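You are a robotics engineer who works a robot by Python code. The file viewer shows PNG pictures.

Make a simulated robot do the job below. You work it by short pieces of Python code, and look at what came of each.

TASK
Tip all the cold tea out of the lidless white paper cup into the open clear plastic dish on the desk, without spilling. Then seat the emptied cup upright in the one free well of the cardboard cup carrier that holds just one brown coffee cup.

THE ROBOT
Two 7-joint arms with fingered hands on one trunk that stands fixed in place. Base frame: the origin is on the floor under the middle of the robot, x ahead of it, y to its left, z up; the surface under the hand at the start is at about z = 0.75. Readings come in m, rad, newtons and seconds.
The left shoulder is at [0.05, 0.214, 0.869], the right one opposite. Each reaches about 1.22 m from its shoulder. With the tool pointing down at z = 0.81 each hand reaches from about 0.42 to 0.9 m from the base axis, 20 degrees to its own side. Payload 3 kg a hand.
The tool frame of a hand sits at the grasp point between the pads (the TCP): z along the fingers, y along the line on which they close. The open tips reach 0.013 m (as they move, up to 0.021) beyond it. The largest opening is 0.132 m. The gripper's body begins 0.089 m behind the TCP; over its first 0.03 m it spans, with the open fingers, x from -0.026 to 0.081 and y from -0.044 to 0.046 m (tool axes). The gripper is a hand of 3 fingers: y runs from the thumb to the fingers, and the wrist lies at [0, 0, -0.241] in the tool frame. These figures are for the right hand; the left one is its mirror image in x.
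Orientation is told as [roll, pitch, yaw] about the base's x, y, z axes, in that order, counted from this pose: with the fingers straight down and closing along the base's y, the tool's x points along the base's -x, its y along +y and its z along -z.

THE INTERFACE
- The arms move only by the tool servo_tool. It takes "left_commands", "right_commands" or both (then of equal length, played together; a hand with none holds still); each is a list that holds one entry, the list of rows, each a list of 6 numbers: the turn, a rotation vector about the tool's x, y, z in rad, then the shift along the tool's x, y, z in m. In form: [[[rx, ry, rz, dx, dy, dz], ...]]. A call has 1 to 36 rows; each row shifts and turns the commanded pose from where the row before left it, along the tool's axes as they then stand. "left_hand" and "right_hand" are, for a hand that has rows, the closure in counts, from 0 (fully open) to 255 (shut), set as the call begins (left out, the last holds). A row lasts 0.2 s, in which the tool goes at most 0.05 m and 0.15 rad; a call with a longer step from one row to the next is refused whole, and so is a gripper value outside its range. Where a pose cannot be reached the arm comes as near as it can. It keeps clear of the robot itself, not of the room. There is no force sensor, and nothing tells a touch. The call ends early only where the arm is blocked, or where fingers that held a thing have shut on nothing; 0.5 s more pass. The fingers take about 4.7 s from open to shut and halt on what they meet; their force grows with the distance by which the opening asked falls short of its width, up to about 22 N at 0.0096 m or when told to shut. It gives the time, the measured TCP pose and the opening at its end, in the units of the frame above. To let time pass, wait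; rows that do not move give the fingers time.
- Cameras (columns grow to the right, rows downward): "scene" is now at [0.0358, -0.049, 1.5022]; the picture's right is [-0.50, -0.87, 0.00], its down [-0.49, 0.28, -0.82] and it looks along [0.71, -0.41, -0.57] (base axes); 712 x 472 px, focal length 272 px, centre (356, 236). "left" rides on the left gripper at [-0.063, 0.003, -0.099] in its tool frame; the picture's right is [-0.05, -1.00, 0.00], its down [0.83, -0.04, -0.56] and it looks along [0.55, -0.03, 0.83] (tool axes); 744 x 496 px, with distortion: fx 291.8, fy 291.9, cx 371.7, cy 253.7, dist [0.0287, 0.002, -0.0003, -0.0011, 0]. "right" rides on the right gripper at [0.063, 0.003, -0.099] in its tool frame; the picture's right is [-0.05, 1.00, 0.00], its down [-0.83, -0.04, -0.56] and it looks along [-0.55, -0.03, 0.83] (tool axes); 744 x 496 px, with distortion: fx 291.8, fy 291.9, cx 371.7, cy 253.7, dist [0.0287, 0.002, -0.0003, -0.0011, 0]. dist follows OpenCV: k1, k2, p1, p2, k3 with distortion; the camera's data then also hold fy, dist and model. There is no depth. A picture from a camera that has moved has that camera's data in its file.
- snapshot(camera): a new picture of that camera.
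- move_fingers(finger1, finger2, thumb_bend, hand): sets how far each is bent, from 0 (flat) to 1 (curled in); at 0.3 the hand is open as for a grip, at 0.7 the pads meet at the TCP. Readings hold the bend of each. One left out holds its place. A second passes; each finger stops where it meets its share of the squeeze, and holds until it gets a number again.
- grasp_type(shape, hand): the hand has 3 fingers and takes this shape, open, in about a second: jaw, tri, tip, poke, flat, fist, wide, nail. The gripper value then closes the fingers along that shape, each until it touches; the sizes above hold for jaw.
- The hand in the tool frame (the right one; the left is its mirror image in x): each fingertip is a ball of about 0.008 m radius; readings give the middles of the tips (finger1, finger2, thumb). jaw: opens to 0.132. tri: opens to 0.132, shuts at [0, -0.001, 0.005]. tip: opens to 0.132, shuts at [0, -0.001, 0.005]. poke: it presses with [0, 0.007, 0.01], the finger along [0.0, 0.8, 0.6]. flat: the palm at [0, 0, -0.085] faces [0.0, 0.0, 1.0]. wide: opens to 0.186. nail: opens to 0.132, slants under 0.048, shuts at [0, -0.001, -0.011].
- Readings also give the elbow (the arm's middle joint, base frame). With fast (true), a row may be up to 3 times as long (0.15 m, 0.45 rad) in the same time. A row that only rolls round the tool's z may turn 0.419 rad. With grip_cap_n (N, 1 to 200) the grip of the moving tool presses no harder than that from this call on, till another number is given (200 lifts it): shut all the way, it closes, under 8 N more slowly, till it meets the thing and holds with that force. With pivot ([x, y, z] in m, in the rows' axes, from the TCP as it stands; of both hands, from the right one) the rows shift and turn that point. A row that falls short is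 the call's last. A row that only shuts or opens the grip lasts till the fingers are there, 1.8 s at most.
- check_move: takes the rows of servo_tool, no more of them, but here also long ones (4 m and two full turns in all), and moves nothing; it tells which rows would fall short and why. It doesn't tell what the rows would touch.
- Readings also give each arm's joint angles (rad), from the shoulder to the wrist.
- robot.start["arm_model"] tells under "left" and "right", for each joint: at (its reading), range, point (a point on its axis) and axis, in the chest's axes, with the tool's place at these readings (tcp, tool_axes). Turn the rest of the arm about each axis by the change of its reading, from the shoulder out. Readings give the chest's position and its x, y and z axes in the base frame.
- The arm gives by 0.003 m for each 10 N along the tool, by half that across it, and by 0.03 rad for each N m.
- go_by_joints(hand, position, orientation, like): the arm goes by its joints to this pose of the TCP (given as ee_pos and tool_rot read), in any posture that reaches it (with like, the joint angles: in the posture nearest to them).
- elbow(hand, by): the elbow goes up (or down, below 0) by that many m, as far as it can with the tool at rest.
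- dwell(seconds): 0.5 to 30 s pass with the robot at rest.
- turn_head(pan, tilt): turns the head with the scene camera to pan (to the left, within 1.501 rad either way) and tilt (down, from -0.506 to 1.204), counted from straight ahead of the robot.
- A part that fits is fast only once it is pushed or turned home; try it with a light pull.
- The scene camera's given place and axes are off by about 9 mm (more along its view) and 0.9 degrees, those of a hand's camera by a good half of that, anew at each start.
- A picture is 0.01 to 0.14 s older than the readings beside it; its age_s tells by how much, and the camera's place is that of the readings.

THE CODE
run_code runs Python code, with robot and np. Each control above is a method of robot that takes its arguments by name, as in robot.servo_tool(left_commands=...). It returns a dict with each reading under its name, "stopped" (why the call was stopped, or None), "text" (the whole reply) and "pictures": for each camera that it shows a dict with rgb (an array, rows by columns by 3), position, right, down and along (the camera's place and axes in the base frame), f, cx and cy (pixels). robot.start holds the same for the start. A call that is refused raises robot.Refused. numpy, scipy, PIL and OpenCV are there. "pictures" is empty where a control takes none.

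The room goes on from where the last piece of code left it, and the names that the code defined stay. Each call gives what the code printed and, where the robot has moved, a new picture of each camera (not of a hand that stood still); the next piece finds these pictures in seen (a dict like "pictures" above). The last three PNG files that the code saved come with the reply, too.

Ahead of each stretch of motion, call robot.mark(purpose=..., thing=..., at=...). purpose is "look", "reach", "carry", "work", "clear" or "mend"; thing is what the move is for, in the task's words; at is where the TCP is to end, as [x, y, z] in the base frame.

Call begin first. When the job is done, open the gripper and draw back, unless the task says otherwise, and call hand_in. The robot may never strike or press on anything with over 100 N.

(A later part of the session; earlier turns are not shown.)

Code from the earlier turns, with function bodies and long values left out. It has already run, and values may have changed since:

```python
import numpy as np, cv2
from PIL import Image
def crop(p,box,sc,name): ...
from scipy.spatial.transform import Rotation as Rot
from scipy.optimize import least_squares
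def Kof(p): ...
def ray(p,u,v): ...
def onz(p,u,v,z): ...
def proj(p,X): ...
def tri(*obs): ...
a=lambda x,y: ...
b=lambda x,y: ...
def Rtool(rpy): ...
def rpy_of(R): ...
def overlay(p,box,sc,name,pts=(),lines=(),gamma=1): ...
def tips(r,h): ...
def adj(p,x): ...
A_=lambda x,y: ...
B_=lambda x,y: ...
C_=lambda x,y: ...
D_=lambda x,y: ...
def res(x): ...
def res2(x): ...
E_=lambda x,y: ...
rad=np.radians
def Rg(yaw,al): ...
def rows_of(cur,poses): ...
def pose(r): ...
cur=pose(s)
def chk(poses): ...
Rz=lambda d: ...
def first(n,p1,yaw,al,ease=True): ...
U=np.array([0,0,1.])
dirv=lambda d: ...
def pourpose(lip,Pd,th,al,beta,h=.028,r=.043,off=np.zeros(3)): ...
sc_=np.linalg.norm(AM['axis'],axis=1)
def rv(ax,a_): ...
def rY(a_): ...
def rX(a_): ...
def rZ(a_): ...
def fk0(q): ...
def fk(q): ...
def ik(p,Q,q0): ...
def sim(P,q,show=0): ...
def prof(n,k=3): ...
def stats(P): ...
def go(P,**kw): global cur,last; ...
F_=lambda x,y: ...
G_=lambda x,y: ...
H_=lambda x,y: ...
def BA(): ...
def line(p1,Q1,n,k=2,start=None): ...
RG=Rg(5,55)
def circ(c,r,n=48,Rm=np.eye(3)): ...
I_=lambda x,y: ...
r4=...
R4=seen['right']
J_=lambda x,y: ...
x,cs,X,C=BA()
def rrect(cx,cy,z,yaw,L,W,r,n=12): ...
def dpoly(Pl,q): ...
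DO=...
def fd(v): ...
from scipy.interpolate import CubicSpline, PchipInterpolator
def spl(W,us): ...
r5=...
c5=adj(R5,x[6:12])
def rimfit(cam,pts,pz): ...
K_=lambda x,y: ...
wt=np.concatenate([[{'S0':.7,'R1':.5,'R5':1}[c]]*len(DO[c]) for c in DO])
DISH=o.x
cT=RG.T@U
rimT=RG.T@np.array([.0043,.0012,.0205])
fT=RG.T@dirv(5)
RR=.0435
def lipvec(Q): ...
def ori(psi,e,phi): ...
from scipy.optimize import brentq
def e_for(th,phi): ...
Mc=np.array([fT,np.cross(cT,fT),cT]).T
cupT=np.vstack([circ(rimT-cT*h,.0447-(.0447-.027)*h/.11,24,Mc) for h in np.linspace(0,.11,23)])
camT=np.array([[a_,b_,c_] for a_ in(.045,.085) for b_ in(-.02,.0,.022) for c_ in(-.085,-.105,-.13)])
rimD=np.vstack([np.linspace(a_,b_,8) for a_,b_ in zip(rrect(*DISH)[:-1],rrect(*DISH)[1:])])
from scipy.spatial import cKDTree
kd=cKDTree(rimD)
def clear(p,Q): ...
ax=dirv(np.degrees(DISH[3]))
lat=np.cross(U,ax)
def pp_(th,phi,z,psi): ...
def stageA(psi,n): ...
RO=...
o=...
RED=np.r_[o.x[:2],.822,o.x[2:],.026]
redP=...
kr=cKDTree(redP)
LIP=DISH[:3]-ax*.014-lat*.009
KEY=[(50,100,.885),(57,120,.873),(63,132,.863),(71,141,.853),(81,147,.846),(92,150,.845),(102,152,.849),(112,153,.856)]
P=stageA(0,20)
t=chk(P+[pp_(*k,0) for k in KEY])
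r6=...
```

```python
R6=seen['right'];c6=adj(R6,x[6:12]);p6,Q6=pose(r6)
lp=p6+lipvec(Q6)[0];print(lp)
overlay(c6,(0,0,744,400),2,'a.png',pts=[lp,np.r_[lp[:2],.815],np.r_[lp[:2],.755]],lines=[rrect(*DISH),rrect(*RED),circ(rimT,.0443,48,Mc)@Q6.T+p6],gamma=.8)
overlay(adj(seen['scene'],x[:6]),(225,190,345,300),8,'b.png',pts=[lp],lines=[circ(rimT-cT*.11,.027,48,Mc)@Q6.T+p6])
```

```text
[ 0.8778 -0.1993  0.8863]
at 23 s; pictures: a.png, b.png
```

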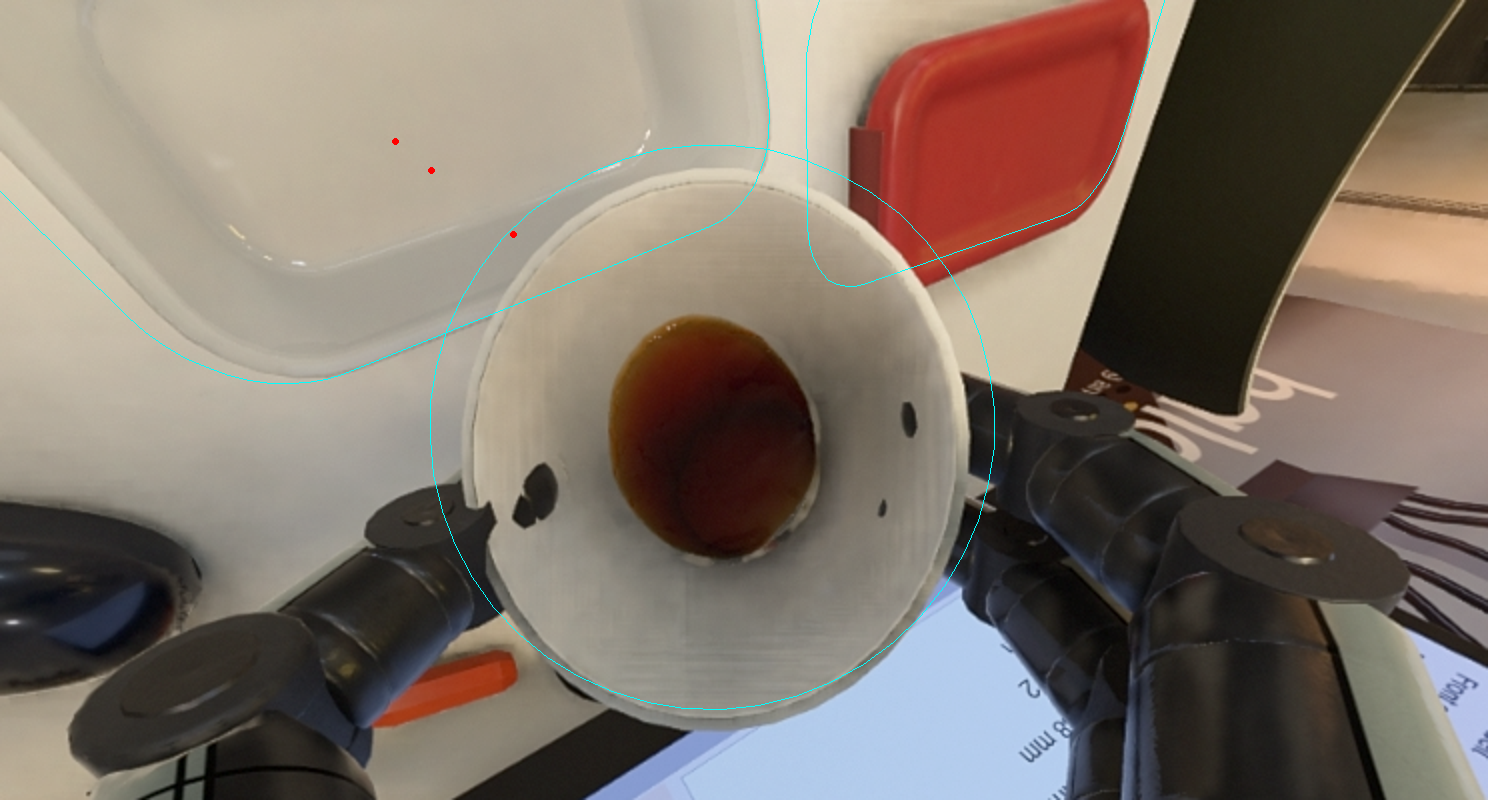

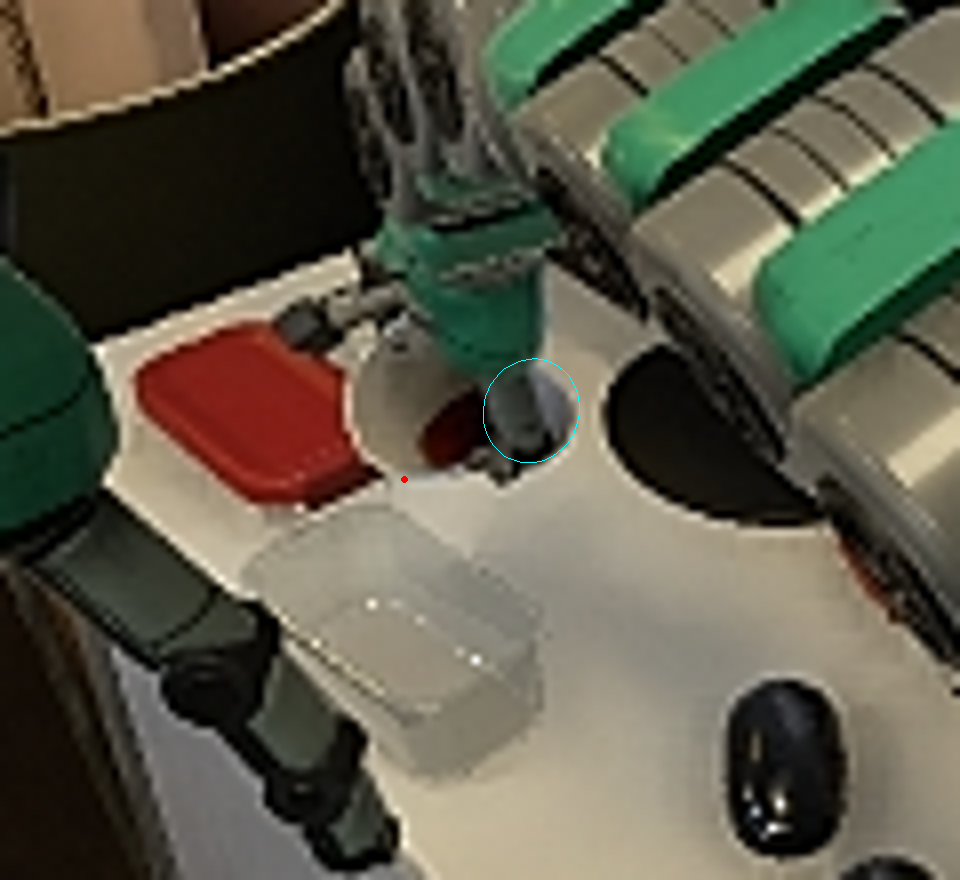

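```python
LIP0=LIP.copy();LIP1=DISH[:3]-ax*.010-lat*.005
KA=np.array(KEY);fphi=PchipInterpolator(KA[:,0],KA[:,1]);fz=PchipInterpolator(KA[:,0],KA[:,2])
def pour(th,psi=0):
    w=np.clip((th-50)/10,0,1);L=LIP0+(LIP1-LIP0)*w;phi=float(fphi(th));Q=ori(psi*np.clip((th-50)/30,0,1),e_for(th,phi),phi)
    return np.r_[L[:2],fz(th)]-lipvec(Q)[0],Q
q6=np.array(r6['right_joint angles'])
def with_j3(v,q0,P_):
    f=lambda q:np.r_[(fk(q)[0]-P_[0])*100,Rot.from_matrix(fk(q)[1].T@P_[1]).as_rotvec()*30,(q[2]-v)*10]
    return least_squares(f,q0).x
for j3 in [-40,-20,-8,0,8]:
    q=with_j3(rad(j3/2),q6,cur);print('j3',j3,np.round(np.degrees(q*sc_)),fk(q)[2][8])
    for psi in [0,1.5]:
        qq=q.copy()
        for th in range(52,113,2):
            qq,e=ik(*pour(th,psi),qq)
            if th in(70,76,82,88,94,112): print('   ',psi,th,np.round(np.degrees(qq*sc_)),round(e,2),fk(qq)[2][8])
```

```text
j3 -40 [ 30.  56. -40.  40.  21.  46.  -9.] [ 0.5173 -0.2371  1.2275]
    0 70 [ 46.  54. -66.  32.  27.  37. -41.] 0.0 [ 0.4913 -0.2309  1.188 ]
    0 76 [ 48.  48. -72.  40.  39.  26. -50.] 0.0 [ 0.4743 -0.2127  1.1841]
    0 82 [ 43.  43. -72.  56.  72.  14. -82.] 0.0 [ 0.4632 -0.1812  1.1853]
    0 88 [  37.   40.  -72.   69.  136.   12. -145.] 0.0 [ 0.4542 -0.1572  1.1791]
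    0 94 [  34.   39.  -72.   76.  164.   17. -172.] 1.15 [ 0.4484 -0.1465  1.1751]
    0 112 [  34.   35.  -72.   83.  164.   28. -172.] 9.35 [ 0.4372 -0.1486  1.1901]
    1.5 70 [ 48.  55. -66.  31.  27.  38. -42.] 0.0 [ 0.4909 -0.2357  1.1854]
    1.5 76 [ 49.  48. -72.  40.  41.  26. -54.] 0.0 [ 0.4745 -0.2162  1.1839]
    1.5 82 [ 43.  43. -72.  56.  77.  15. -88.] 0.0 [ 0.4636 -0.1853  1.1853]
    1.5 88 [  38.   40.  -72.   69.  137.   14. -146.] 0.0 [ 0.4547 -0.1616  1.1792]
    1.5 94 [  34.   39.  -72.   77.  164.   20. -172.] 0.98 [ 0.4481 -0.1483  1.1747]
    1.5 112 [  35.   35.  -72.   84.  164.   31. -172.] 9.16 [ 0.4371 -0.1511  1.1895]
j3 -20 [ 15.  55. -20.  50.  13.  42. -13.] [ 0.5239 -0.2281  1.2446]
    0 70 [ 13.  52. -23.  64.  19.  22. -55.] 0.0 [ 0.5132 -0.2015  1.2368]
    0 76 [  6.  50. -13.  75.  20.   9. -66.] 0.0 [ 0.5063 -0.1989  1.2397]
    0 82 [ -2.  49.   1.  84.  14.  -4. -72.] 0.0 [ 0.4994 -0.2073  1.238 ]
    0 88 [ -6.  47.  10.  92.   8. -17. -73.] 0.0 [ 0.4924 -0.2164  1.2306]
    0 94 [ -7.  47.  13.  98.   3. -29. -72.] 0.0 [ 0.4877 -0.2213  1.22  ]
    0 112 [ -6.  50.  13. 113.  -3. -63. -71.] 0.0 [ 0.4862 -0.223   1.1766]
    1.5 70 [ 13.  52. -22.  64.  21.  22. -58.] 0.0 [ 0.5138 -0.204   1.2372]
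    1.5 76 [  4.  50.  -9.  76.  21.   9. -71.] 0.0 [ 0.5072 -0.2047  1.2405]
    1.5 82 [ -5.  49.   9.  84.  14.  -4. -78.] 0.0 [ 0.4991 -0.2187  1.2371]
    1.5 88 [ -9.  47.  20.  91.   6. -16. -80.] 0.0 [ 0.4902 -0.2326  1.2272]
    1.5 94 [-11.  46.  25.  97.  -1. -28. -79.] 0.0 [ 0.4842 -0.2422  1.2147]
    1.5 112 [ -9.  49.  26. 112. -11. -62. -77.] 0.0 [ 0.4813 -0.2529  1.1699]
j3 -8 [  7.  55.  -8.  53.   6.  40. -13.] [ 0.5258 -0.2277  1.249 ]
    0 70 [  4.  52.  -8.  67.   7.  21. -52.] 0.0 [ 0.5163 -0.2066  1.2419]
    0 76 [  2.  50.  -5.  76.   6.   8. -57.] 0.0 [ 0.5074 -0.2044  1.2413]
    0 82 [  0.  49.  -2.  84.   4.  -4. -59.] 0.0 [ 0.4993 -0.2037  1.238 ]
    0 88 [ -0.  47.  -2.  92.   3. -16. -59.] 0.0 [ 0.4928 -0.2018  1.2317]
    0 94 [ -0.  47.  -3.  99.   3. -29. -60.] 0.0 [ 0.4886 -0.1984  1.2219]
    0 112 [ -1.  50.  -5. 113.   4. -63. -61.] 0.0 [ 0.4866 -0.1882  1.1785]
    1.5 70 [  4.  52.  -7.  67.   8.  21. -54.] 0.0 [ 0.5166 -0.2095  1.242 ]
    1.5 76 [  0.  50.  -1.  76.   7.   8. -61.] 0.0 [ 0.5078 -0.2105  1.2414]
    1.5 82 [ -3.  49.   5.  84.   3.  -4. -65.] 0.0 [ 0.4995 -0.2151  1.2377]
    1.5 88 [ -4.  47.   8.  92.   0. -16. -65.] 0.0 [ 0.4927 -0.2183  1.231 ]
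    1.5 94 [ -4.  47.   8.  99.  -1. -29. -66.] 0.0 [ 0.4885 -0.2195  1.2212]
    1.5 112 [ -3.  50.   7. 113.  -3. -63. -66.] 0.0 [ 0.4872 -0.2176  1.1783]
j3 0 [  2.  55.   0.  53.   1.  40. -13.] [ 0.5262 -0.2282  1.2498]
    0 70 [  0.  52.  -1.  67.   0.  20. -49.] 0.0 [ 0.5168 -0.2098  1.2427]
    0 76 [ -0.  50.  -1.  76.  -1.   8. -52.] 0.0 [ 0.5076 -0.207   1.2415]
    0 82 [  1.  49.  -4.  84.  -1.  -4. -53.] 0.0 [ 0.4992 -0.202   1.2379]
    0 88 [  2.  47.  -8.  92.   0. -16. -53.] 0.0 [ 0.4922 -0.1946  1.231 ]
    0 94 [  3.  47. -11.  98.   2. -28. -54.] 0.0 [ 0.4873 -0.1872  1.2205]
    0 112 [  2.  50. -14. 113.   8. -63. -56.] 0.0 [ 0.4842 -0.1712  1.176 ]
    1.5 70 [ -1.  52.   1.  67.   1.  20. -52.] 0.0 [ 0.5169 -0.2127  1.2425]
    1.5 76 [ -2.  50.   3.  76.  -1.   8. -56.] 0.0 [ 0.5078 -0.2131  1.2413]
    1.5 82 [ -2.  49.   3.  84.  -2.  -4. -58.] 0.0 [ 0.4996 -0.2134  1.2378]
    1.5 88 [ -1.  48.   2.  92.  -2. -16. -59.] 0.0 [ 0.4931 -0.2111  1.2316]
    1.5 94 [ -1.  47.  -0.  99.  -1. -29. -59.] 0.0 [ 0.4889 -0.2081  1.222 ]
    1.5 112 [ -0.  50.  -3. 113.   1. -64. -61.] 0.0 [ 0.4872 -0.2002  1.1788]
j3 8 [ -3.  55.   8.  53.  -3.  40. -12.] [ 0.5258 -0.2286  1.249 ]
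    0 70 [ -4.  52.   5.  67.  -6.  20. -47.] 0.0 [ 0.5166 -0.2126  1.2423]
    0 76 [ -2.  50.   2.  76.  -7.   8. -48.] 0.0 [ 0.5076 -0.2092  1.2415]
    0 82 [  2.  49.  -6.  84.  -6.  -4. -47.] 0.0 [ 0.4991 -0.2004  1.2377]
    0 88 [  5.  47. -13.  92.  -2. -16. -47.] 0.0 [ 0.4912 -0.1885  1.2297]
    0 94 [  6.  47. -18.  98.   2. -28. -48.] 0.0 [ 0.4854 -0.1776  1.2181]
    0 112 [  4.  49. -23. 112.  12. -62. -52.] 0.0 [ 0.4807 -0.1568  1.1721]
    1.5 70 [ -4.  52.   7.  67.  -5.  21. -50.] 0.0 [ 0.5166 -0.2154  1.242 ]
    1.5 76 [ -4.  50.   6.  76.  -7.   8. -52.] 0.0 [ 0.5076 -0.2153  1.241 ]
    1.5 82 [ -1.  49.   2.  84.  -7.  -4. -52.] 0.0 [ 0.4996 -0.2119  1.2379]
    1.5 88 [  1.  48.  -4.  92.  -4. -17. -53.] 0.0 [ 0.4929 -0.2049  1.2315]
    1.5 94 [  2.  47.  -7.  99.  -2. -29. -54.] 0.0 [ 0.4883 -0.1982  1.2214]
    1.5 112 [  2.  50. -11. 113.   4. -63. -57.] 0.0 [ 0.4858 -0.1853  1.1774]
at 23 s; pictures: none, as the robot has not moved
```

```python
robot.mark(purpose='work',thing='pour the cold tea into the open clear plastic dish',at=[float(v) for v in pour(110,1)[0]])
r7=robot.elbow(hand='right',by=0.02)
print(r7['stopped'],r7['time_s'],pose(r7)[0]-cur[0],np.round(np.degrees(np.array(r7['right_joint angles'])*sc_)),r7['right_elbow'])
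print(r7['text'][-400:])
```

```text
None 24.7 [ 0.0008 -0.0013  0.0018] [ 15.  55. -20.  50.  13.  41. -13.] [0.5246, -0.2303, 1.2451]
52
right_shape: jaw
right_bend: [0.51, 0.53, 0.48]
right_fingertips: [[0.0113, 0.0391, 0.0047], [-0.0124, 0.0359, 0.0045], [0.0001, -0.0449, 0.0037]]
right_joint angles: [0.258, 0.321, -0.171, 0.218, 0.229, 0.241, -0.222]
right_elbow: [0.5246, -0.2303, 1.2451]
chest position: [-0.0002, 0.0, 0.954]
chest axes: [[1.0, 0.0001, 0.0], [-0.0001, 1.0, 0.0], [0.0, 0.0, 1.0]]
head pan, tilt: [-0.52, 0.604]
at 25 s; pictures: scene
```

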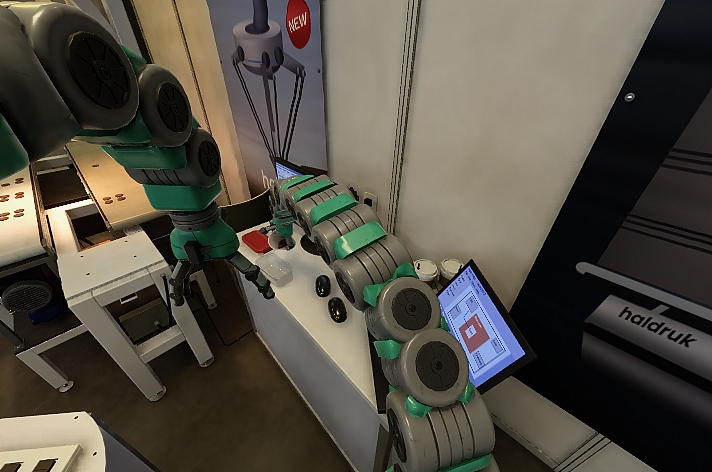

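```python
t=chk([pour(th) for th in range(52,113,2)]);print(t)
ths=[51,52.5,54.3,56.1,57.9,59.5,61,62.2,63.2,64.1,65,65.8,66.6,67.4,68.2,69,69.8,70.5]
P=[pour(th) for th in ths];print(stats(P))
if t.startswith('every'):
    r8=go(P)
    R8=robot.snapshot(camera='right')['pictures']['right'];p8,Q8=pose(r8);lp=p8+lipvec(Q8)[0]
    overlay(adj(R8,x[6:12]),(0,0,744,400),2,'a.png',pts=[lp,np.r_[lp[:2],.815],np.r_[lp[:2],.755]],gamma=.8)
```

```text
every row is in reach
right fingertips at the last pose, as now bent (base frame): [[0.887, -0.156, 0.915], [0.89, -0.169, 0.935], [0.881, -0.236, 0.888]]
(18, np.float64(0.09058760919890595), np.float64(0.0039279164925904685))
stopped None t 31.2 pos [ 0.9136 -0.2095  0.8939] err [ 0.0021 -0.0011  0.0022] [ 0.0018 -0.0054 -0.0043] gap 0.0647 q [ 13.  52. -22.  65.  19.  21. -55.]
at 31 s; pictures: scene, right, a.png
```

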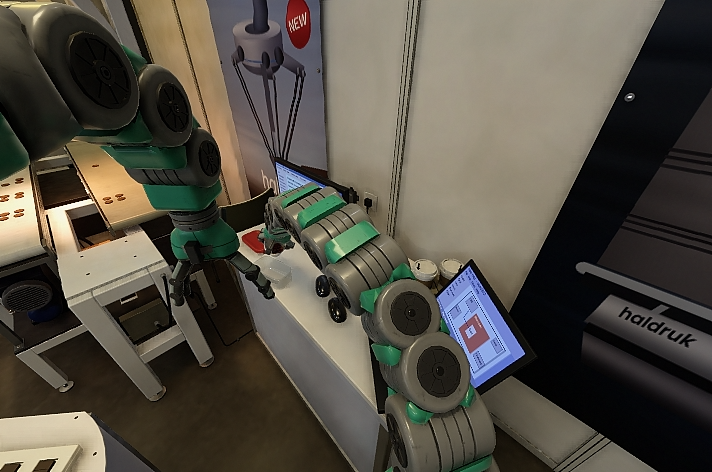

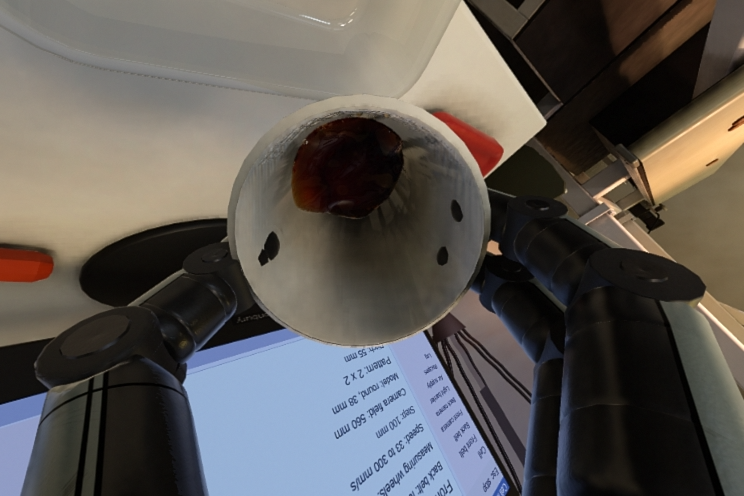

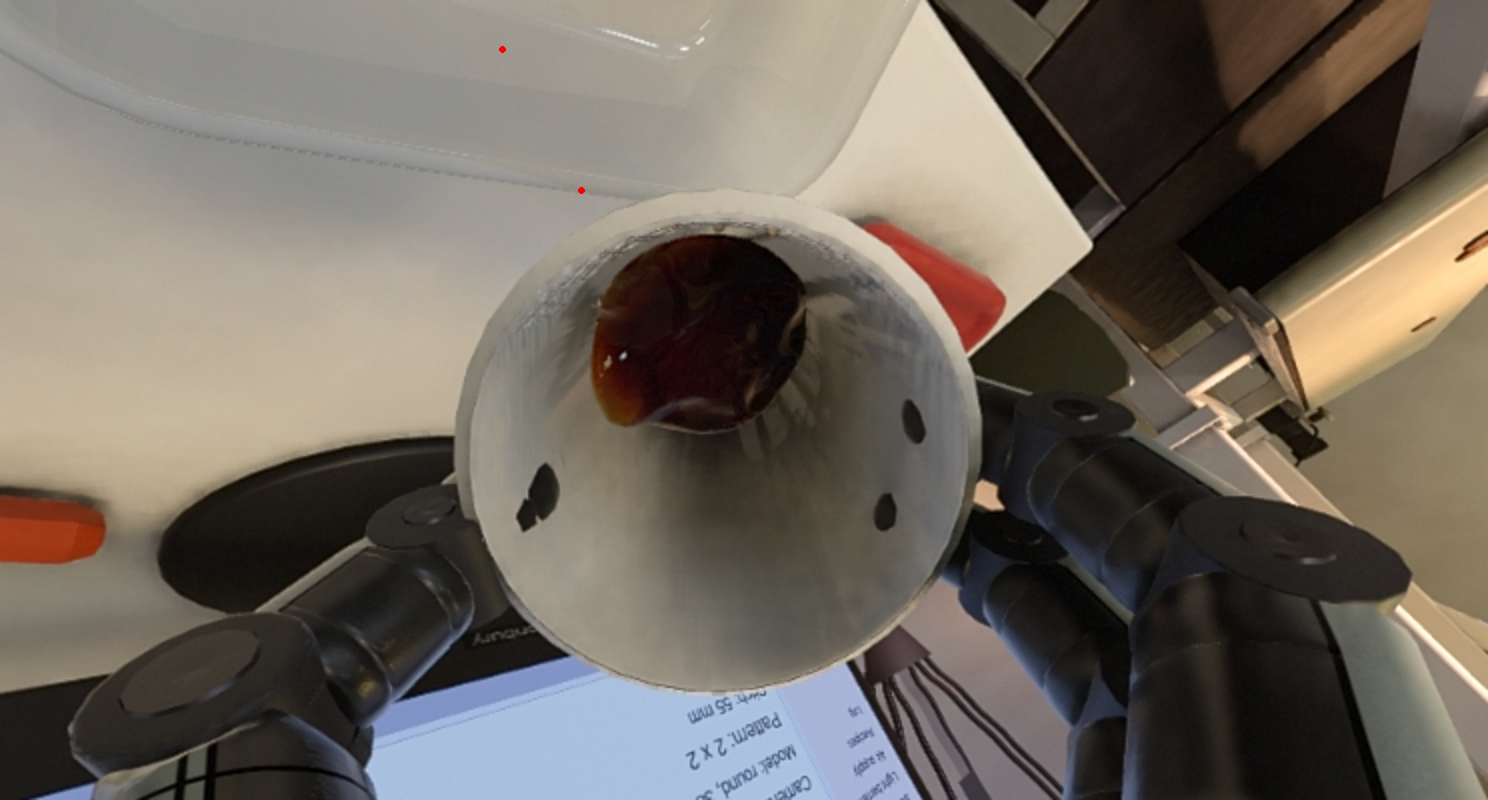

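```python
R9=seen['right'];S9=seen['scene'];c9=adj(R9,x[6:12])
overlay(c9,(0,0,744,400),2,'a.png',lines=[rrect(*DISH)],gamma=.7)
overlay(c9,(200,70,520,370),4,'c.png',gamma=.6)
overlay(adj(S9,x[:6]),(235,205,325,295),11,'b.png',lines=[rrect(*DISH)],gamma=.8)
print(r8['right_fingertips'],r8['right_bend'],np.abs(R9['rgb'].astype(int)-R8['rgb']).mean())
```

```text
[[0.0113, 0.0391, 0.0047], [-0.0121, 0.0342, 0.0047], [0.0001, -0.0449, 0.0037]] [0.51, 0.54, 0.49] 2.0243480098855358
at 31 s; pictures: a.png, c.png, b.png
```

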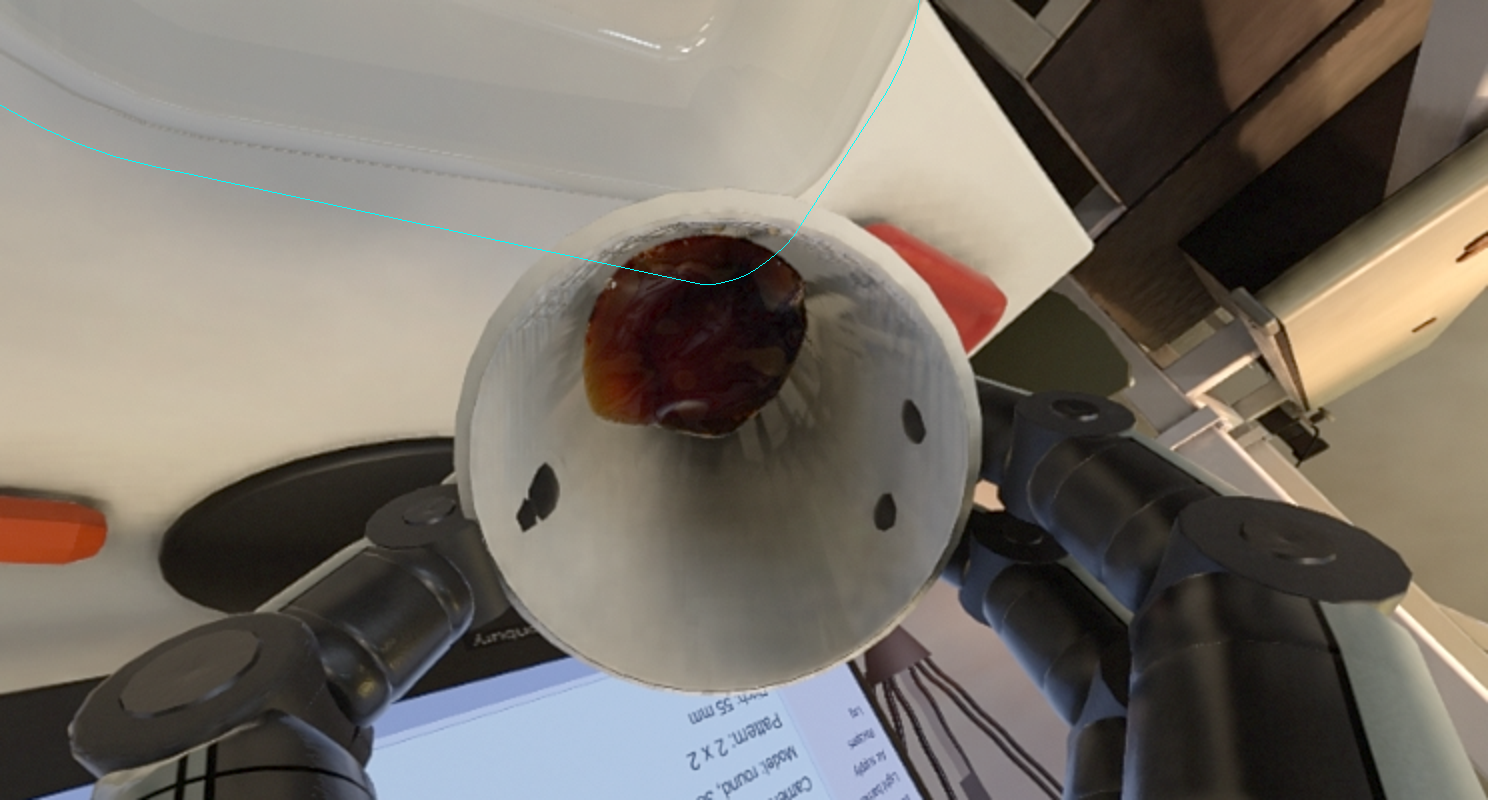

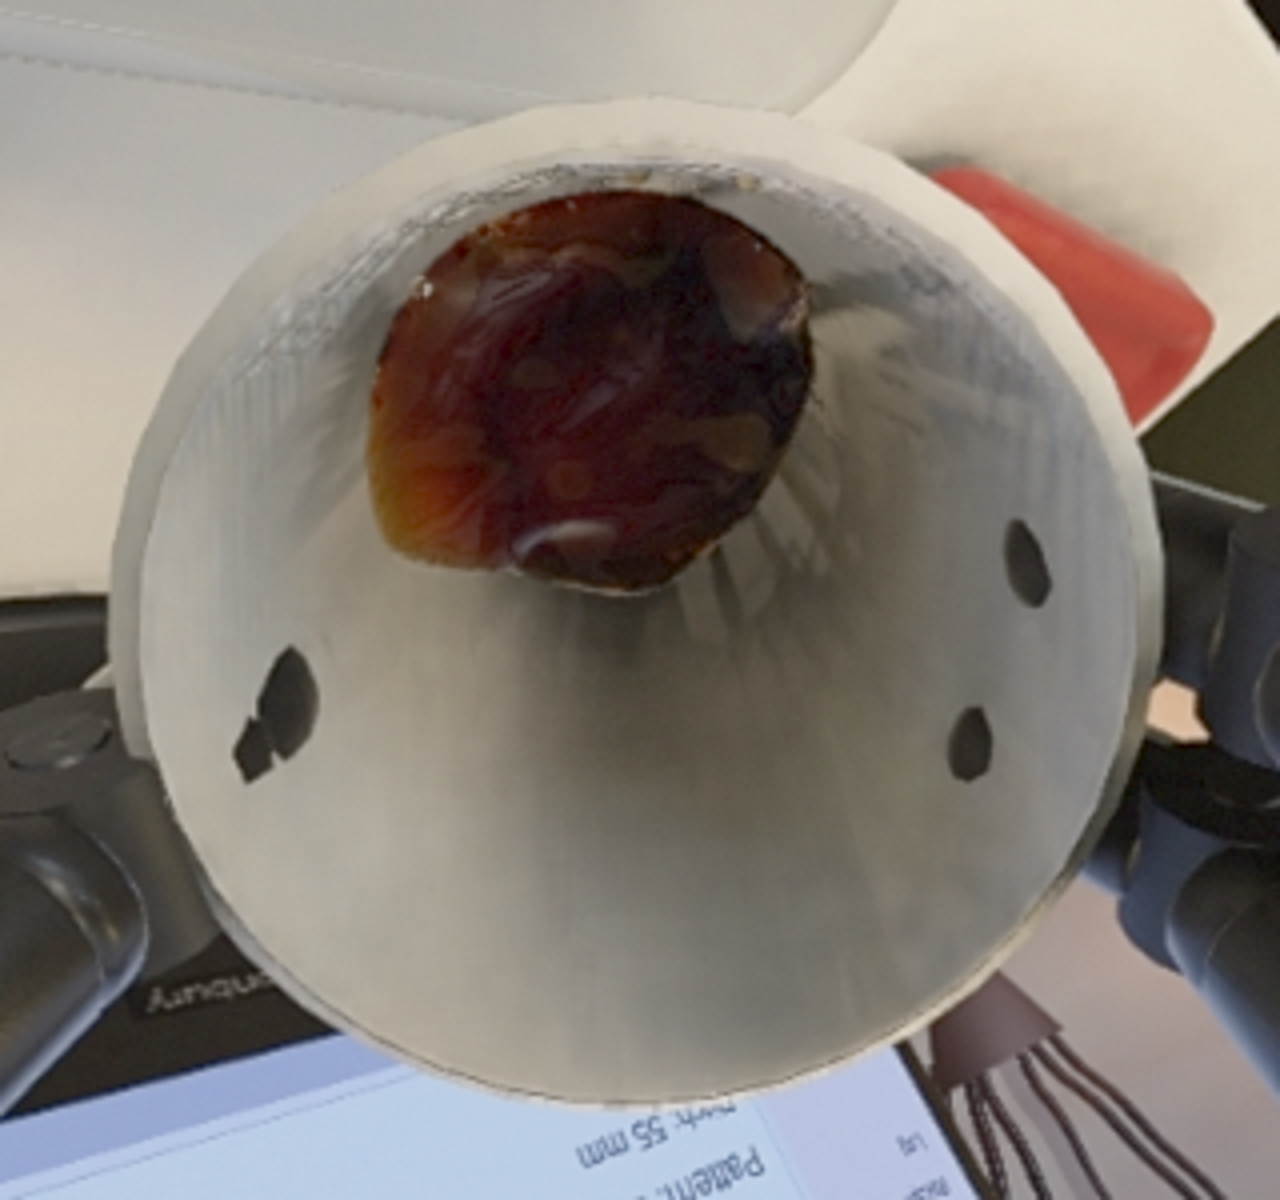

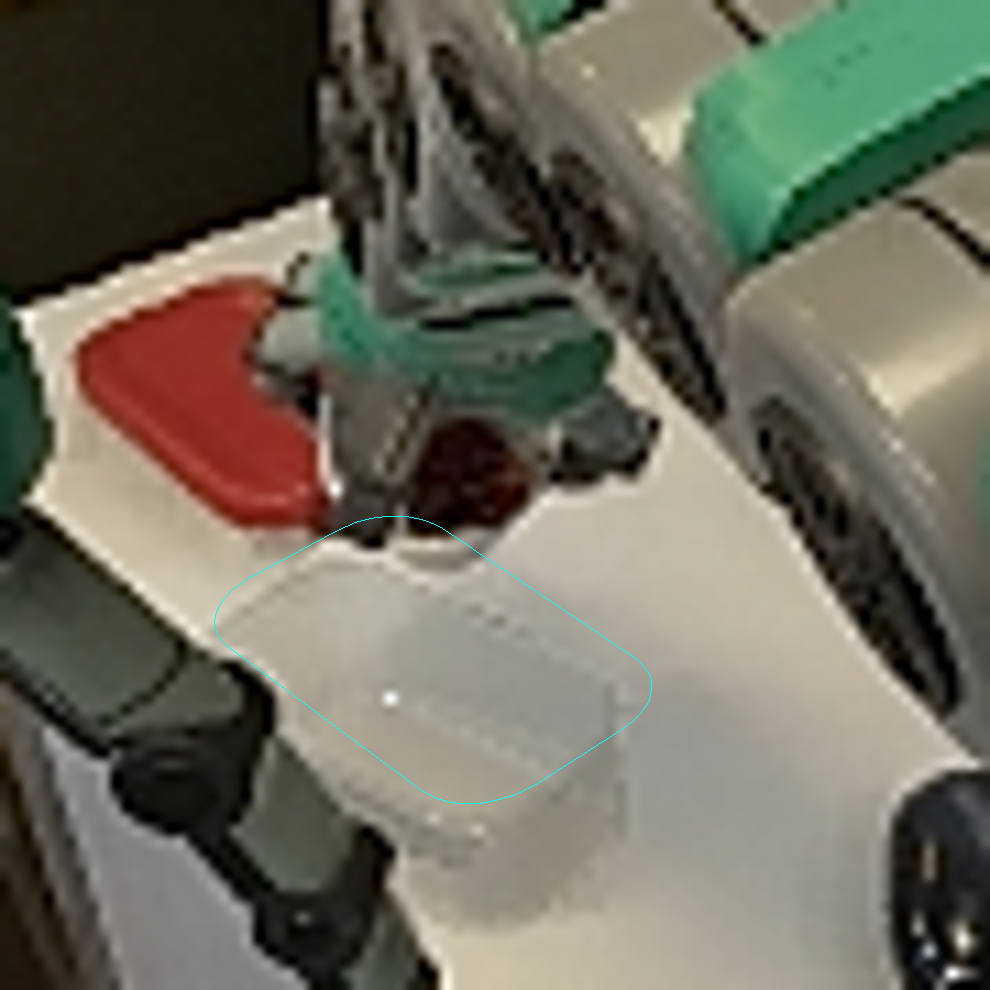

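```python
DISH0=DISH.copy()
cs['R9']=c9;cs['S9']=adj(S9,x[:6])
M_=lambda x,y:(235+x/11-.5,205+y/11-.5)
N_=lambda x,y:(200+x/4-.5,70+y/4-.5)
DO9={'R9':[C_(*q) for q in [(0,55),(70,95),(140,124),(300,154),(450,175),(610,198),(810,190),(850,135),(890,60),(920,5)]],
'S9':[M_(*q) for q in [(205,650),(260,595),(335,562),(470,612),(610,690),(585,770),(470,860)]]}
def f9(v): return np.array([dpoly(proj(cs[c],rrect(v[0],v[1],DISH0[2],v[2],*DISH0[4:])),np.array(q))*(.3 if c=='R9' else .7) for c in DO9 for q in DO9[c]])
o=least_squares(f9,[.875,-.17,.45],x_scale=.01);DISH=np.r_[o.x[:2],DISH0[2],o.x[2],DISH0[4:]];print(DISH,DISH-DISH0,np.round(o.fun,1))
# hand camera in the tool frame
def camtool(pic,r):
    p,Q=pose(r);q=dict(pic);q['position']=Q.T@(np.array(pic['position'])-p)
    for k in('right','down','along'): q[k]=Q.T@np.array(pic[k])
    return q
CT=camtool(adj(R4,x[6:12]),r4);print(CT['position'],CT['along'],camtool(R4,r4)['position'],camtool(R9,r8)['position'])
def fitcup(rimpts,botpts,hb=.103,rb=.0262):
    def geo(v):
        M=Mc@Rot.from_rotvec([v[3],v[4],0]).as_matrix();Ms=M@np.diag([1,v[5],1]);return M,Ms,v[:3]
    def f(v):
        M,Ms,c=geo(v);A=proj(CT,circ(c,.0445,96,Ms));B=proj(CT,circ(c-M[:,2]*hb,rb,96,Ms))
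        return [dpoly(A,np.array(q)) for q in rimpts]+[dpoly(B,np.array(q))*.5 for q in botpts]+[(v[5]-.94)/.02,(v[1]+.002)/.002]
    o=least_squares(f,np.r_[rimT,0,-.3,.95],x_scale=.01);M,Ms,c=geo(o.x);print('fit',o.x[:3],np.degrees(o.x[3:5]),o.x[5],np.round(o.fun,1));return M,Ms,c
Mn,Msn,rn=fitcup([N_(*q) for q in [(650,97),(460,122),(300,210),(170,365),(110,580),(125,745),(220,935),(400,1060),(630,1110),(850,1070),(1040,935),(1135,760),(1165,590),(1135,430),(1020,245),(895,155)]],[N_(*q) for q in [(620,596),(530,575),(812,340),(790,430),(750,510)]])
CT['rgb']=R9['rgb'];overlay(CT,(200,70,520,370),4,'c.png',lines=[circ(rn,.0445,96,Msn),circ(rn-Mn[:,2]*.103,.0262,96,Msn)],gamma=.6)
overlay(cs['S9'],(235,205,325,295),9,'b.png',lines=[rrect(*DISH),circ(rn-Mn[:,2]*.11,.027,48,Msn)@Q8.T+p8,circ(rn,.0445,48,Msn)@Q8.T+p8],gamma=.8)
```

```text
[ 0.8783 -0.1732  0.8152  0.4788  0.1657  0.09    0.0262] [-0.0088  0.0124  0.      0.1301  0.      0.      0.    ] [1.2 0.3 0.6 1.  0.5 0.  0.1 0.2 0.2 0.  1.7 0.8 0.9 1.  1.4 0.5 2.4]
[ 0.0588  0.0058 -0.0984] [-0.5506 -0.0317  0.8342] [ 0.0653  0.0031 -0.1005] [ 0.062   0.0034 -0.1005]
fit [ 0.0075 -0.0002 -0.0167] [  3.9109 -28.7655] 0.9576771021078995 [0.8 0.2 0.1 0.5 1.  0.2 2.3 0.2 0.9 0.  0.2 1.4 0.4 0.1 1.1 0.6 1.1 2.7 5.2 0.3 1.6 0.9 0.9]
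at 31 s; pictures: c.png, b.png
```

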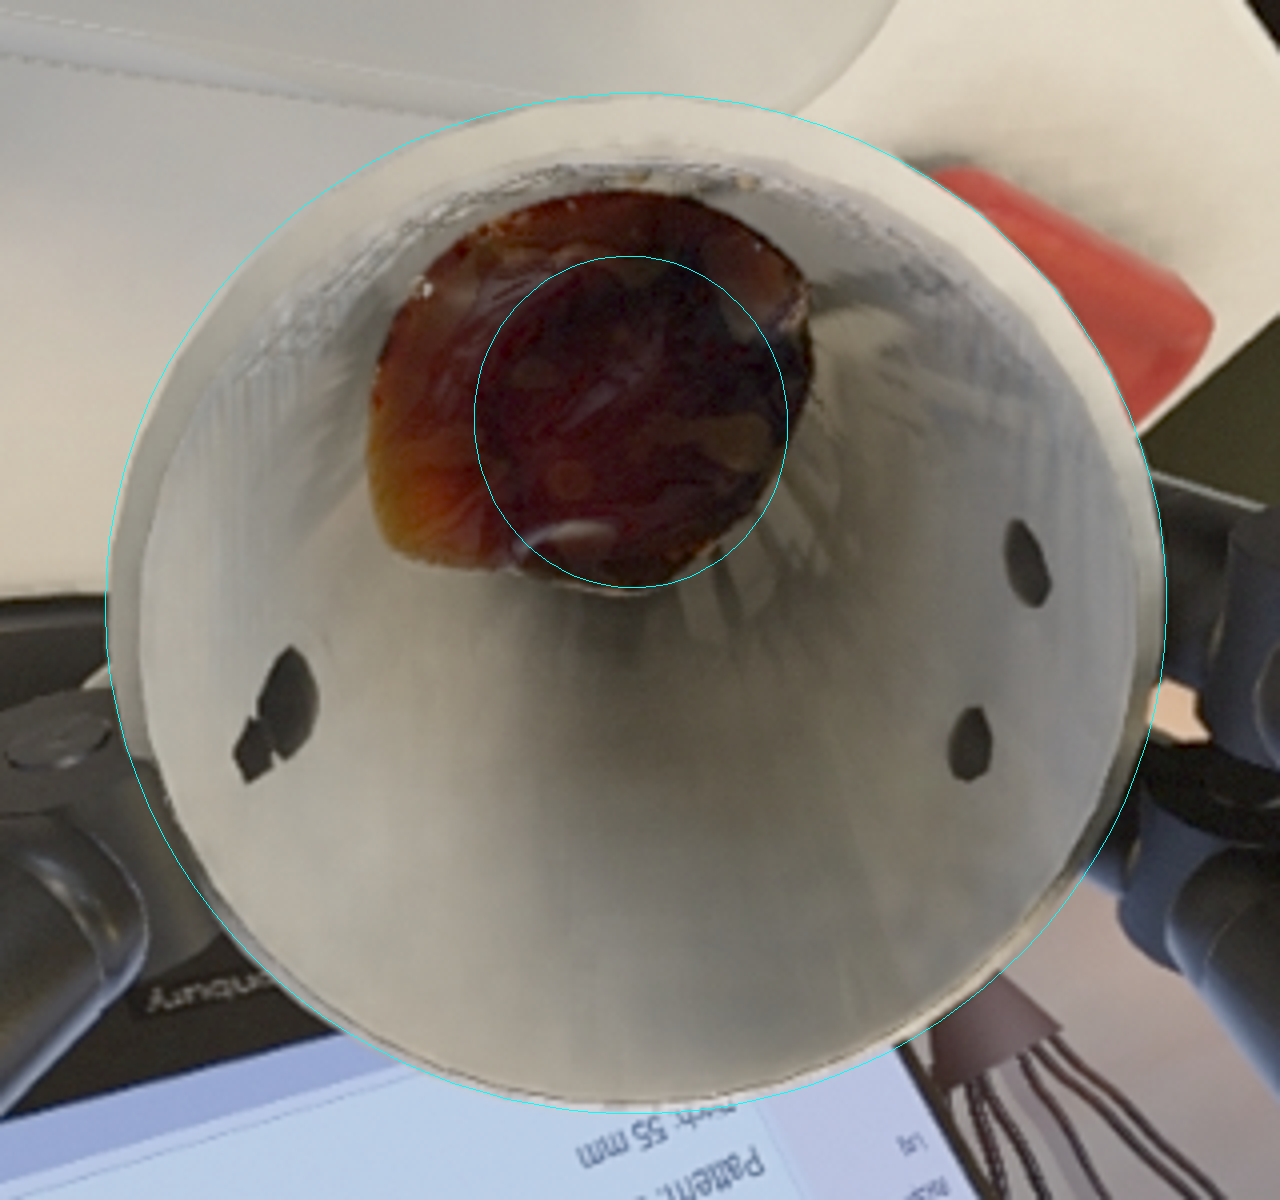

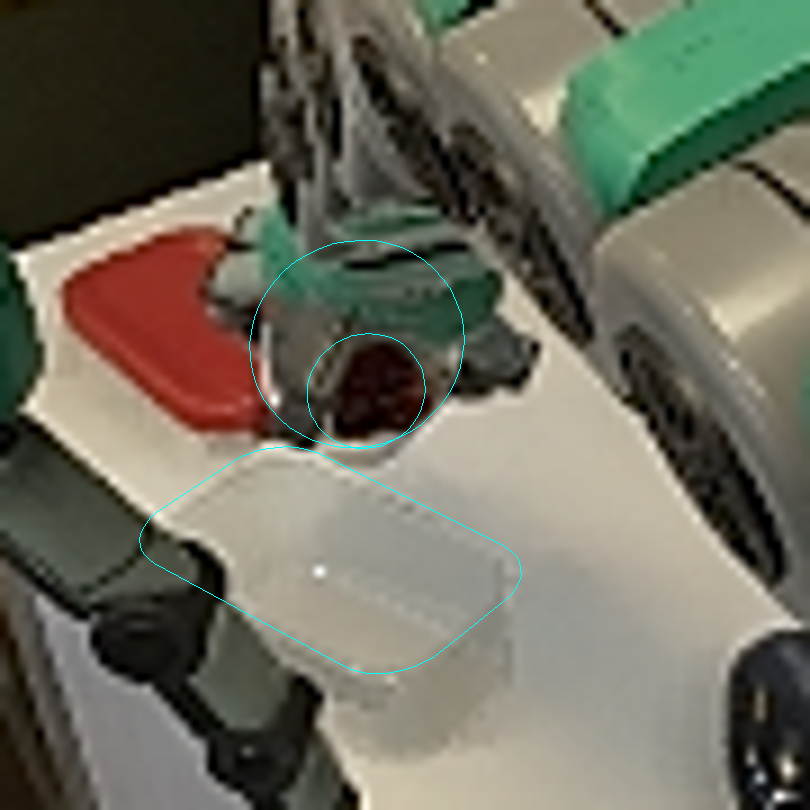

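```python
cT0,rimT0,fT0,Mc0=cT,rimT,fT,Mc
def setcup(M,r):
    global cT,rimT,fT,cupT
    cT=M[:,2];fT=M[:,0];rimT=np.array(r)
    cupT=np.vstack([circ(rimT-cT*h,.0447-(.0447-.027)*h/.11,24,M) for h in np.linspace(0,.11,23)])
Mn=Mc0@Rot.from_rotvec([rad(1.5),rad(-29),0]).as_matrix()
setcup(Mn,[.007,-.0015,-.0165])
def setdish():
    global kd,ax,lat
    kd=cKDTree(np.vstack([np.linspace(a_,b_,8) for a_,b_ in zip(rrect(*DISH)[:-1],rrect(*DISH)[1:])]));ax=dirv(np.degrees(DISH[3]));lat=np.cross(U,ax)
setdish()
print('now',p8+lipvec(Q8)[0],lipvec(Q8)[1:],clear(p8,Q8))
def e_for(th,phi): return brentq(lambda e:lipvec(ori(0,e,phi))[1]-th,-40,80)
def swing(p,Q): return round(min(float((((cupT-[0,0,.004])@rY(rad(d)).T+[0,0,.004])@Q.T+p)[:,2].min()) for d in range(-90,91,5)),3)
LIP=DISH[:3]+ax*.012-lat*.003;print(LIP)
KEY=[(47,139,.878),(52,132,.880),(58,128,.877),(65,127,.872),(73,127,.867),(82,127,.863),(92,127,.863),(100,127,.866),(108,127,.874)]
for k in KEY:
    p_,Q=pp_(*k,0);print(k,round(e_for(*k[:2])),p_,np.round(lipvec(Q)[1:]),clear(p_,Q),swing(p_,Q))
for psi in [0,2,4]:
    P=[pp_(*k,psi) for k in KEY];print(psi);sim(P,r8['right_joint angles'])
```

```text
now [ 0.8674 -0.2023  0.8716] (np.float64(44.81631348346208), np.float64(34.87528602353747), np.float64(172.87597623619442)) ([0.008, 0.092], 0.805, 0.907)
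[ 0.8903 -0.1703  0.8152]
(47, 139, 0.878) 47 [ 0.9356 -0.1773  0.9021] [ 47.  37. 173.] ([0.012, 0.097], 0.815, 0.911) 0.806
(52, 132, 0.88) 41 [ 0.9331 -0.1777  0.9078] [ 52.  44. 173.] ([0.022, 0.097], 0.825, 0.91) 0.814
(58, 128, 0.877) 35 [ 0.9299 -0.1776  0.909 ] [ 58.  49. 173.] ([0.028, 0.09], 0.833, 0.901) 0.819
(65, 127, 0.872) 28 [ 0.9257 -0.177   0.9086] [ 65.  51. 174.] ([0.034, 0.079], 0.841, 0.888) 0.822
(73, 127, 0.867) 20 [ 0.9203 -0.1763  0.9082] [ 73.  52. 174.] ([0.041, 0.066], 0.851, 0.873) 0.825
(82, 127, 0.863) 11 [ 0.9135 -0.1756  0.9084] [ 82.  53. 174.] ([0.048, 0.053], 0.862, 0.858) 0.828
(92, 127, 0.863) 0 [ 0.9053 -0.1749  0.9118] [ 92.  54. 174.] ([0.057, 0.043], 0.862, 0.845) 0.834
(100, 127, 0.866) -8 [ 0.8984 -0.1743  0.9164] [100.  54. 174.] ([0.06, 0.037], 0.865, 0.833) 0.84
(108, 127, 0.874) -16 [ 0.8914 -0.1736  0.925 ] [108.  55. 174.] ([0.067, 0.036], 0.873, 0.825) 0.85
0
[ 0.9356 -0.1773  0.9021] [ 14.  54. -28.  58.  14.  22. -45.] 0.0 [ 0.5193 -0.1832  1.2252] [ 0.7705 -0.1774  1.078 ]
[ 0.9331 -0.1777  0.9078] [ 10.  52. -23.  69.  18.   9. -44.] 0.0 [ 0.5097 -0.1766  1.2314] [ 0.7515 -0.1778  1.0666]
[ 0.9299 -0.1776  0.909 ] [  1.  50.  -9.  80.  13.  -6. -43.] 0.0 [ 0.5049 -0.1799  1.2317] [ 0.7316 -0.1777  1.0466]
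[ 0.9257 -0.177   0.9086] [ -2.  50.  -4.  89.   8. -21. -40.] 0.0 [ 0.5005 -0.1817  1.2208] [ 0.7119 -0.1771  1.0204]
[ 0.9203 -0.1763  0.9082] [ -2.  50.  -3.  97.   6. -38. -39.] 0.0 [ 0.4989 -0.1801  1.2018] [ 0.693  -0.1764  0.989 ]
[ 0.9135 -0.1756  0.9084] [ -3.  53.  -3. 103.   6. -55. -38.] 0.0 [ 0.5011 -0.1775  1.1741] [ 0.6763 -0.1757  0.9525]
[ 0.9053 -0.1749  0.9118] [ -3.  56.  -3. 107.   6. -73. -37.] 0.0 [ 0.5065 -0.1749  1.1389] [ 0.664  -0.175   0.9138]
[ 0.8984 -0.1743  0.9164] [ -4.  60.  -3. 109.   6. -86. -37.] 0.0 [ 0.5121 -0.1733  1.1086] [ 0.6592 -0.1744  0.8846]
[ 0.8914 -0.1736  0.925 ] [ -4.  64.  -3. 108.   6. -98. -37.] 0.0 [ 0.5178 -0.1721  1.0798] [ 0.659  -0.1737  0.8601]
2
[ 0.9358 -0.1758  0.9021] [ 13.  55. -25.  59.  17.  22. -51.] 0.0 [ 0.5205 -0.1874  1.2269] [ 0.7708 -0.1816  1.078 ]
[ 0.9334 -0.1762  0.9078] [  6.  52. -15.  71.  21.   8. -53.] 0.0 [ 0.5123 -0.1848  1.2347] [ 0.7518 -0.1827  1.0666]
[ 0.9301 -0.1762  0.909 ] [ -6.  50.   6.  81.  12.  -6. -54.] 0.001 [ 0.5061 -0.1978  1.2322] [ 0.732  -0.1832  1.0466]
[ 0.9259 -0.1758  0.9086] [ -9.  49.  15.  89.   3. -21. -50.] 0.0 [ 0.5002 -0.2084  1.2186] [ 0.7122 -0.1833  1.0204]
[ 0.9205 -0.1753  0.9082] [-10.  50.  17.  96.  -2. -37. -47.] 0.0 [ 0.4981 -0.2135  1.1988] [ 0.6933 -0.1833  0.989 ]
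[ 0.9137 -0.1748  0.9084] [ -9.  52.  17. 103.  -6. -55. -45.] 0.0 [ 0.5004 -0.2157  1.1711] [ 0.6766 -0.1832  0.9525]
[ 0.9055 -0.1743  0.9118] [ -8.  56.  16. 107.  -8. -73. -44.] 0.0 [ 0.5059 -0.2154  1.1363] [ 0.6643 -0.1828  0.9138]
[ 0.8986 -0.174   0.9164] [ -8.  60.  16. 108.  -9. -86. -43.] 0.0 [ 0.5116 -0.2136  1.1063] [ 0.6595 -0.1824  0.8846]
[ 0.8915 -0.1736  0.925 ] [ -8.  64.  15. 108.  -9. -97. -43.] 0.0 [ 0.5173 -0.211   1.0779] [ 0.6592 -0.1818  0.8601]
4
[ 0.936  -0.1742  0.9021] [ 11.  55. -22.  60.  20.  21. -57.] 0.0 [ 0.5218 -0.1918  1.2283] [ 0.7713 -0.1857  1.078 ]
[ 0.9335 -0.1747  0.9078] [  2.  52.  -7.  71.  24.   8. -62.] 0.001 [ 0.514  -0.1936  1.2364] [ 0.7524 -0.1875  1.0666]
[ 0.9303 -0.1748  0.909 ] [-12.  50.  19.  79.  12.  -5. -64.] 0.001 [ 0.5044 -0.214   1.2283] [ 0.7325 -0.1887  1.0466]
[ 0.9261 -0.1745  0.9086] [-17.  49.  33.  85.  -2. -19. -59.] 0.001 [ 0.4942 -0.2314  1.209 ] [ 0.7128 -0.1895  1.0204]
[ 0.9207 -0.1742  0.9082] [-17.  49.  37.  93. -11. -34. -55.] 0.0 [ 0.4902 -0.2422  1.1872] [ 0.6939 -0.1902  0.989 ]
[ 0.9138 -0.174   0.9084] [-16.  52.  37.  99. -17. -51. -52.] 0.0 [ 0.4914 -0.2487  1.1593] [ 0.6772 -0.1906  0.9525]
[ 0.9056 -0.1738  0.9118] [-14.  56.  36. 104. -21. -69. -50.] 0.0 [ 0.4967 -0.2507  1.1254] [ 0.6649 -0.1907  0.9138]
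[ 0.8987 -0.1737  0.9164] [-14.  60.  35. 105. -23. -82. -49.] 0.0 [ 0.5025 -0.2489  1.0966] [ 0.6601 -0.1905  0.8846]
[ 0.8916 -0.1736  0.925 ] [-14.  64.  34. 105. -24. -93. -47.] 0.0 [ 0.5085 -0.2448  1.0694] [ 0.6598 -0.1898  0.8601]
at 31 s; pictures: none, as the robot has not moved
```

```python
KEY=[(46,139,.894),(52,131,.888),(58,127,.880),(65,126,.873),(73,126,.867),(82,126,.863),(92,127,.863),(100,127,.866),(108,127,.874)]
KA=np.array(KEY);fphi=PchipInterpolator(KA[:,0],KA[:,1]);fz=PchipInterpolator(KA[:,0],KA[:,2])
def pour(th,psi=2): return pp_(th,float(fphi(th)),float(fz(th)),psi)
pe,Qe=pour(57)
up=[(cur[0]+[0,0,d],cur[1]) for d in [0,0,.001,.004,.010,.017,.023]]
L_=line(pe,Qe,13,2,start=up[-1])
L_=[(p_+[0,0,.005*np.sin(np.pi*(i+1)/13)],Q) for i,(p_,Q) in enumerate(L_)]
P=up+L_;print(stats(P),[clear(*k)[0][0] for k in P])
t=chk(P+[pour(th) for th in range(60,109,4)]);print(t)
if t.startswith('every'):
    robot.mark(purpose='mend',thing='white paper cup that turned in the grip',at=[float(v) for v in pe])
    r10=go(P,right_hand=255,grip_cap_n=10);print(r10['right_fingertips'],r10['right_bend'])
```

```text
(20, np.float64(0.02889350596281223), np.float64(0.007000000000000006)) [0.005, 0.005, 0.006, 0.008, 0.011, 0.015, 0.02, 0.02, 0.022, 0.022, 0.024, 0.025, 0.026, 0.027, 0.029, 0.03, 0.031, 0.031, 0.031, 0.03]
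every row is in reach
right fingertips at the last pose, as now bent (base frame): [[0.889, -0.141, 0.951], [0.887, -0.162, 0.961], [0.906, -0.2, 0.893]]
stopped None t 38.2 pos [ 0.9312 -0.1761  0.9145] err [0.0006 0.0003 0.002 ] [ 0.0004 -0.0005  0.0036] gap 0.0619 q [ -6.  50.   6.  79.  22.  -4. -63.]
[[0.0118, 0.0368, 0.0051], [-0.012, 0.0337, 0.0053], [0.0002, -0.043, 0.004]] [0.52, 0.55, 0.49]
at 38 s; pictures: scene, right
```

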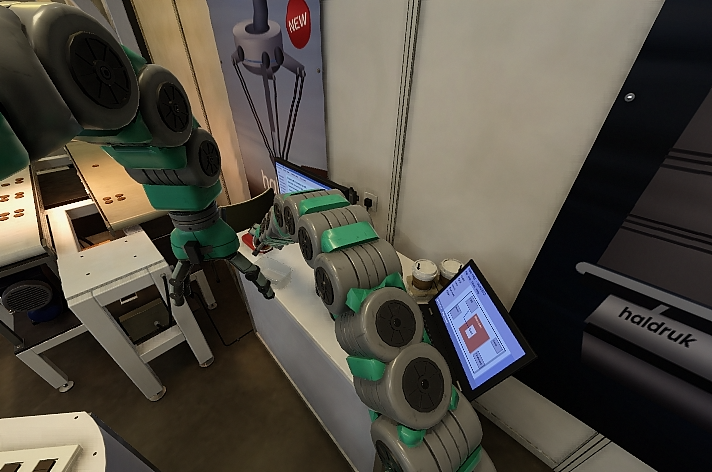

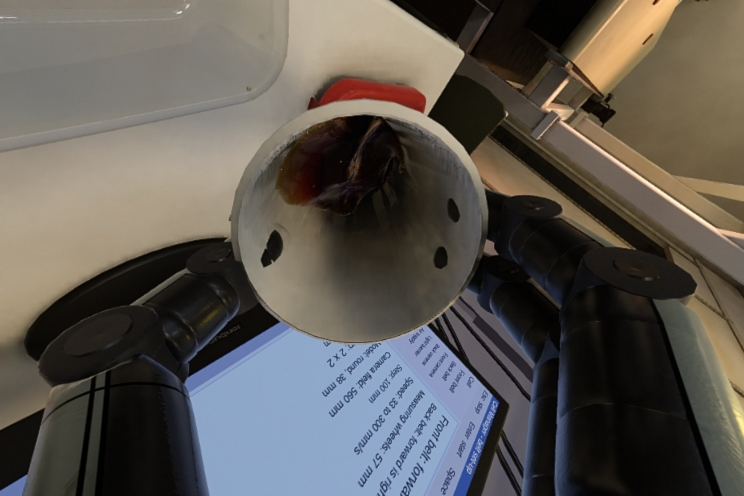

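```python
import time
R10=seen['right'];S10=seen['scene'];p10,Q10=pose(r10)
def handcam(pic,r):
    p,Q=pose(r);q=dict(CT);q['rgb']=pic['rgb'];q['position']=p+Q@CT['position']
    for k in('right','down','along'): q[k]=Q@CT[k]
    return q
sn=[R10]
for i in range(3):
    time.sleep(.3);z_=robot.snapshot(camera='right');sn.append(z_['pictures']['right']);print(z_.get('time_s'),z_.get('right_ee_pos'),sn[-1]['position'])
im=np.vstack([np.hstack([cv2.resize(q['rgb'][60:360,200:520],None,fx=2.2,fy=2.2,interpolation=cv2.INTER_CUBIC) for q in sn[i:i+2]]) for i in(0,2)])
Image.fromarray((255*(im/255.)**.55).astype(np.uint8)).save('a.png')
overlay(handcam(sn[-1],r10),(0,0,744,400),2,'b.png',lines=[rrect(*DISH)],gamma=.7)
overlay(adj(S10,x[:6]),(225,205,325,300),9,'c.png',lines=[rrect(*DISH)],gamma=.9)
```

```text
None None [ 0.8275 -0.1296  0.9441]
None None [ 0.8275 -0.1297  0.9441]
None None [ 0.8275 -0.1297  0.944 ]
at 41 s; pictures: a.png, b.png, c.png
```

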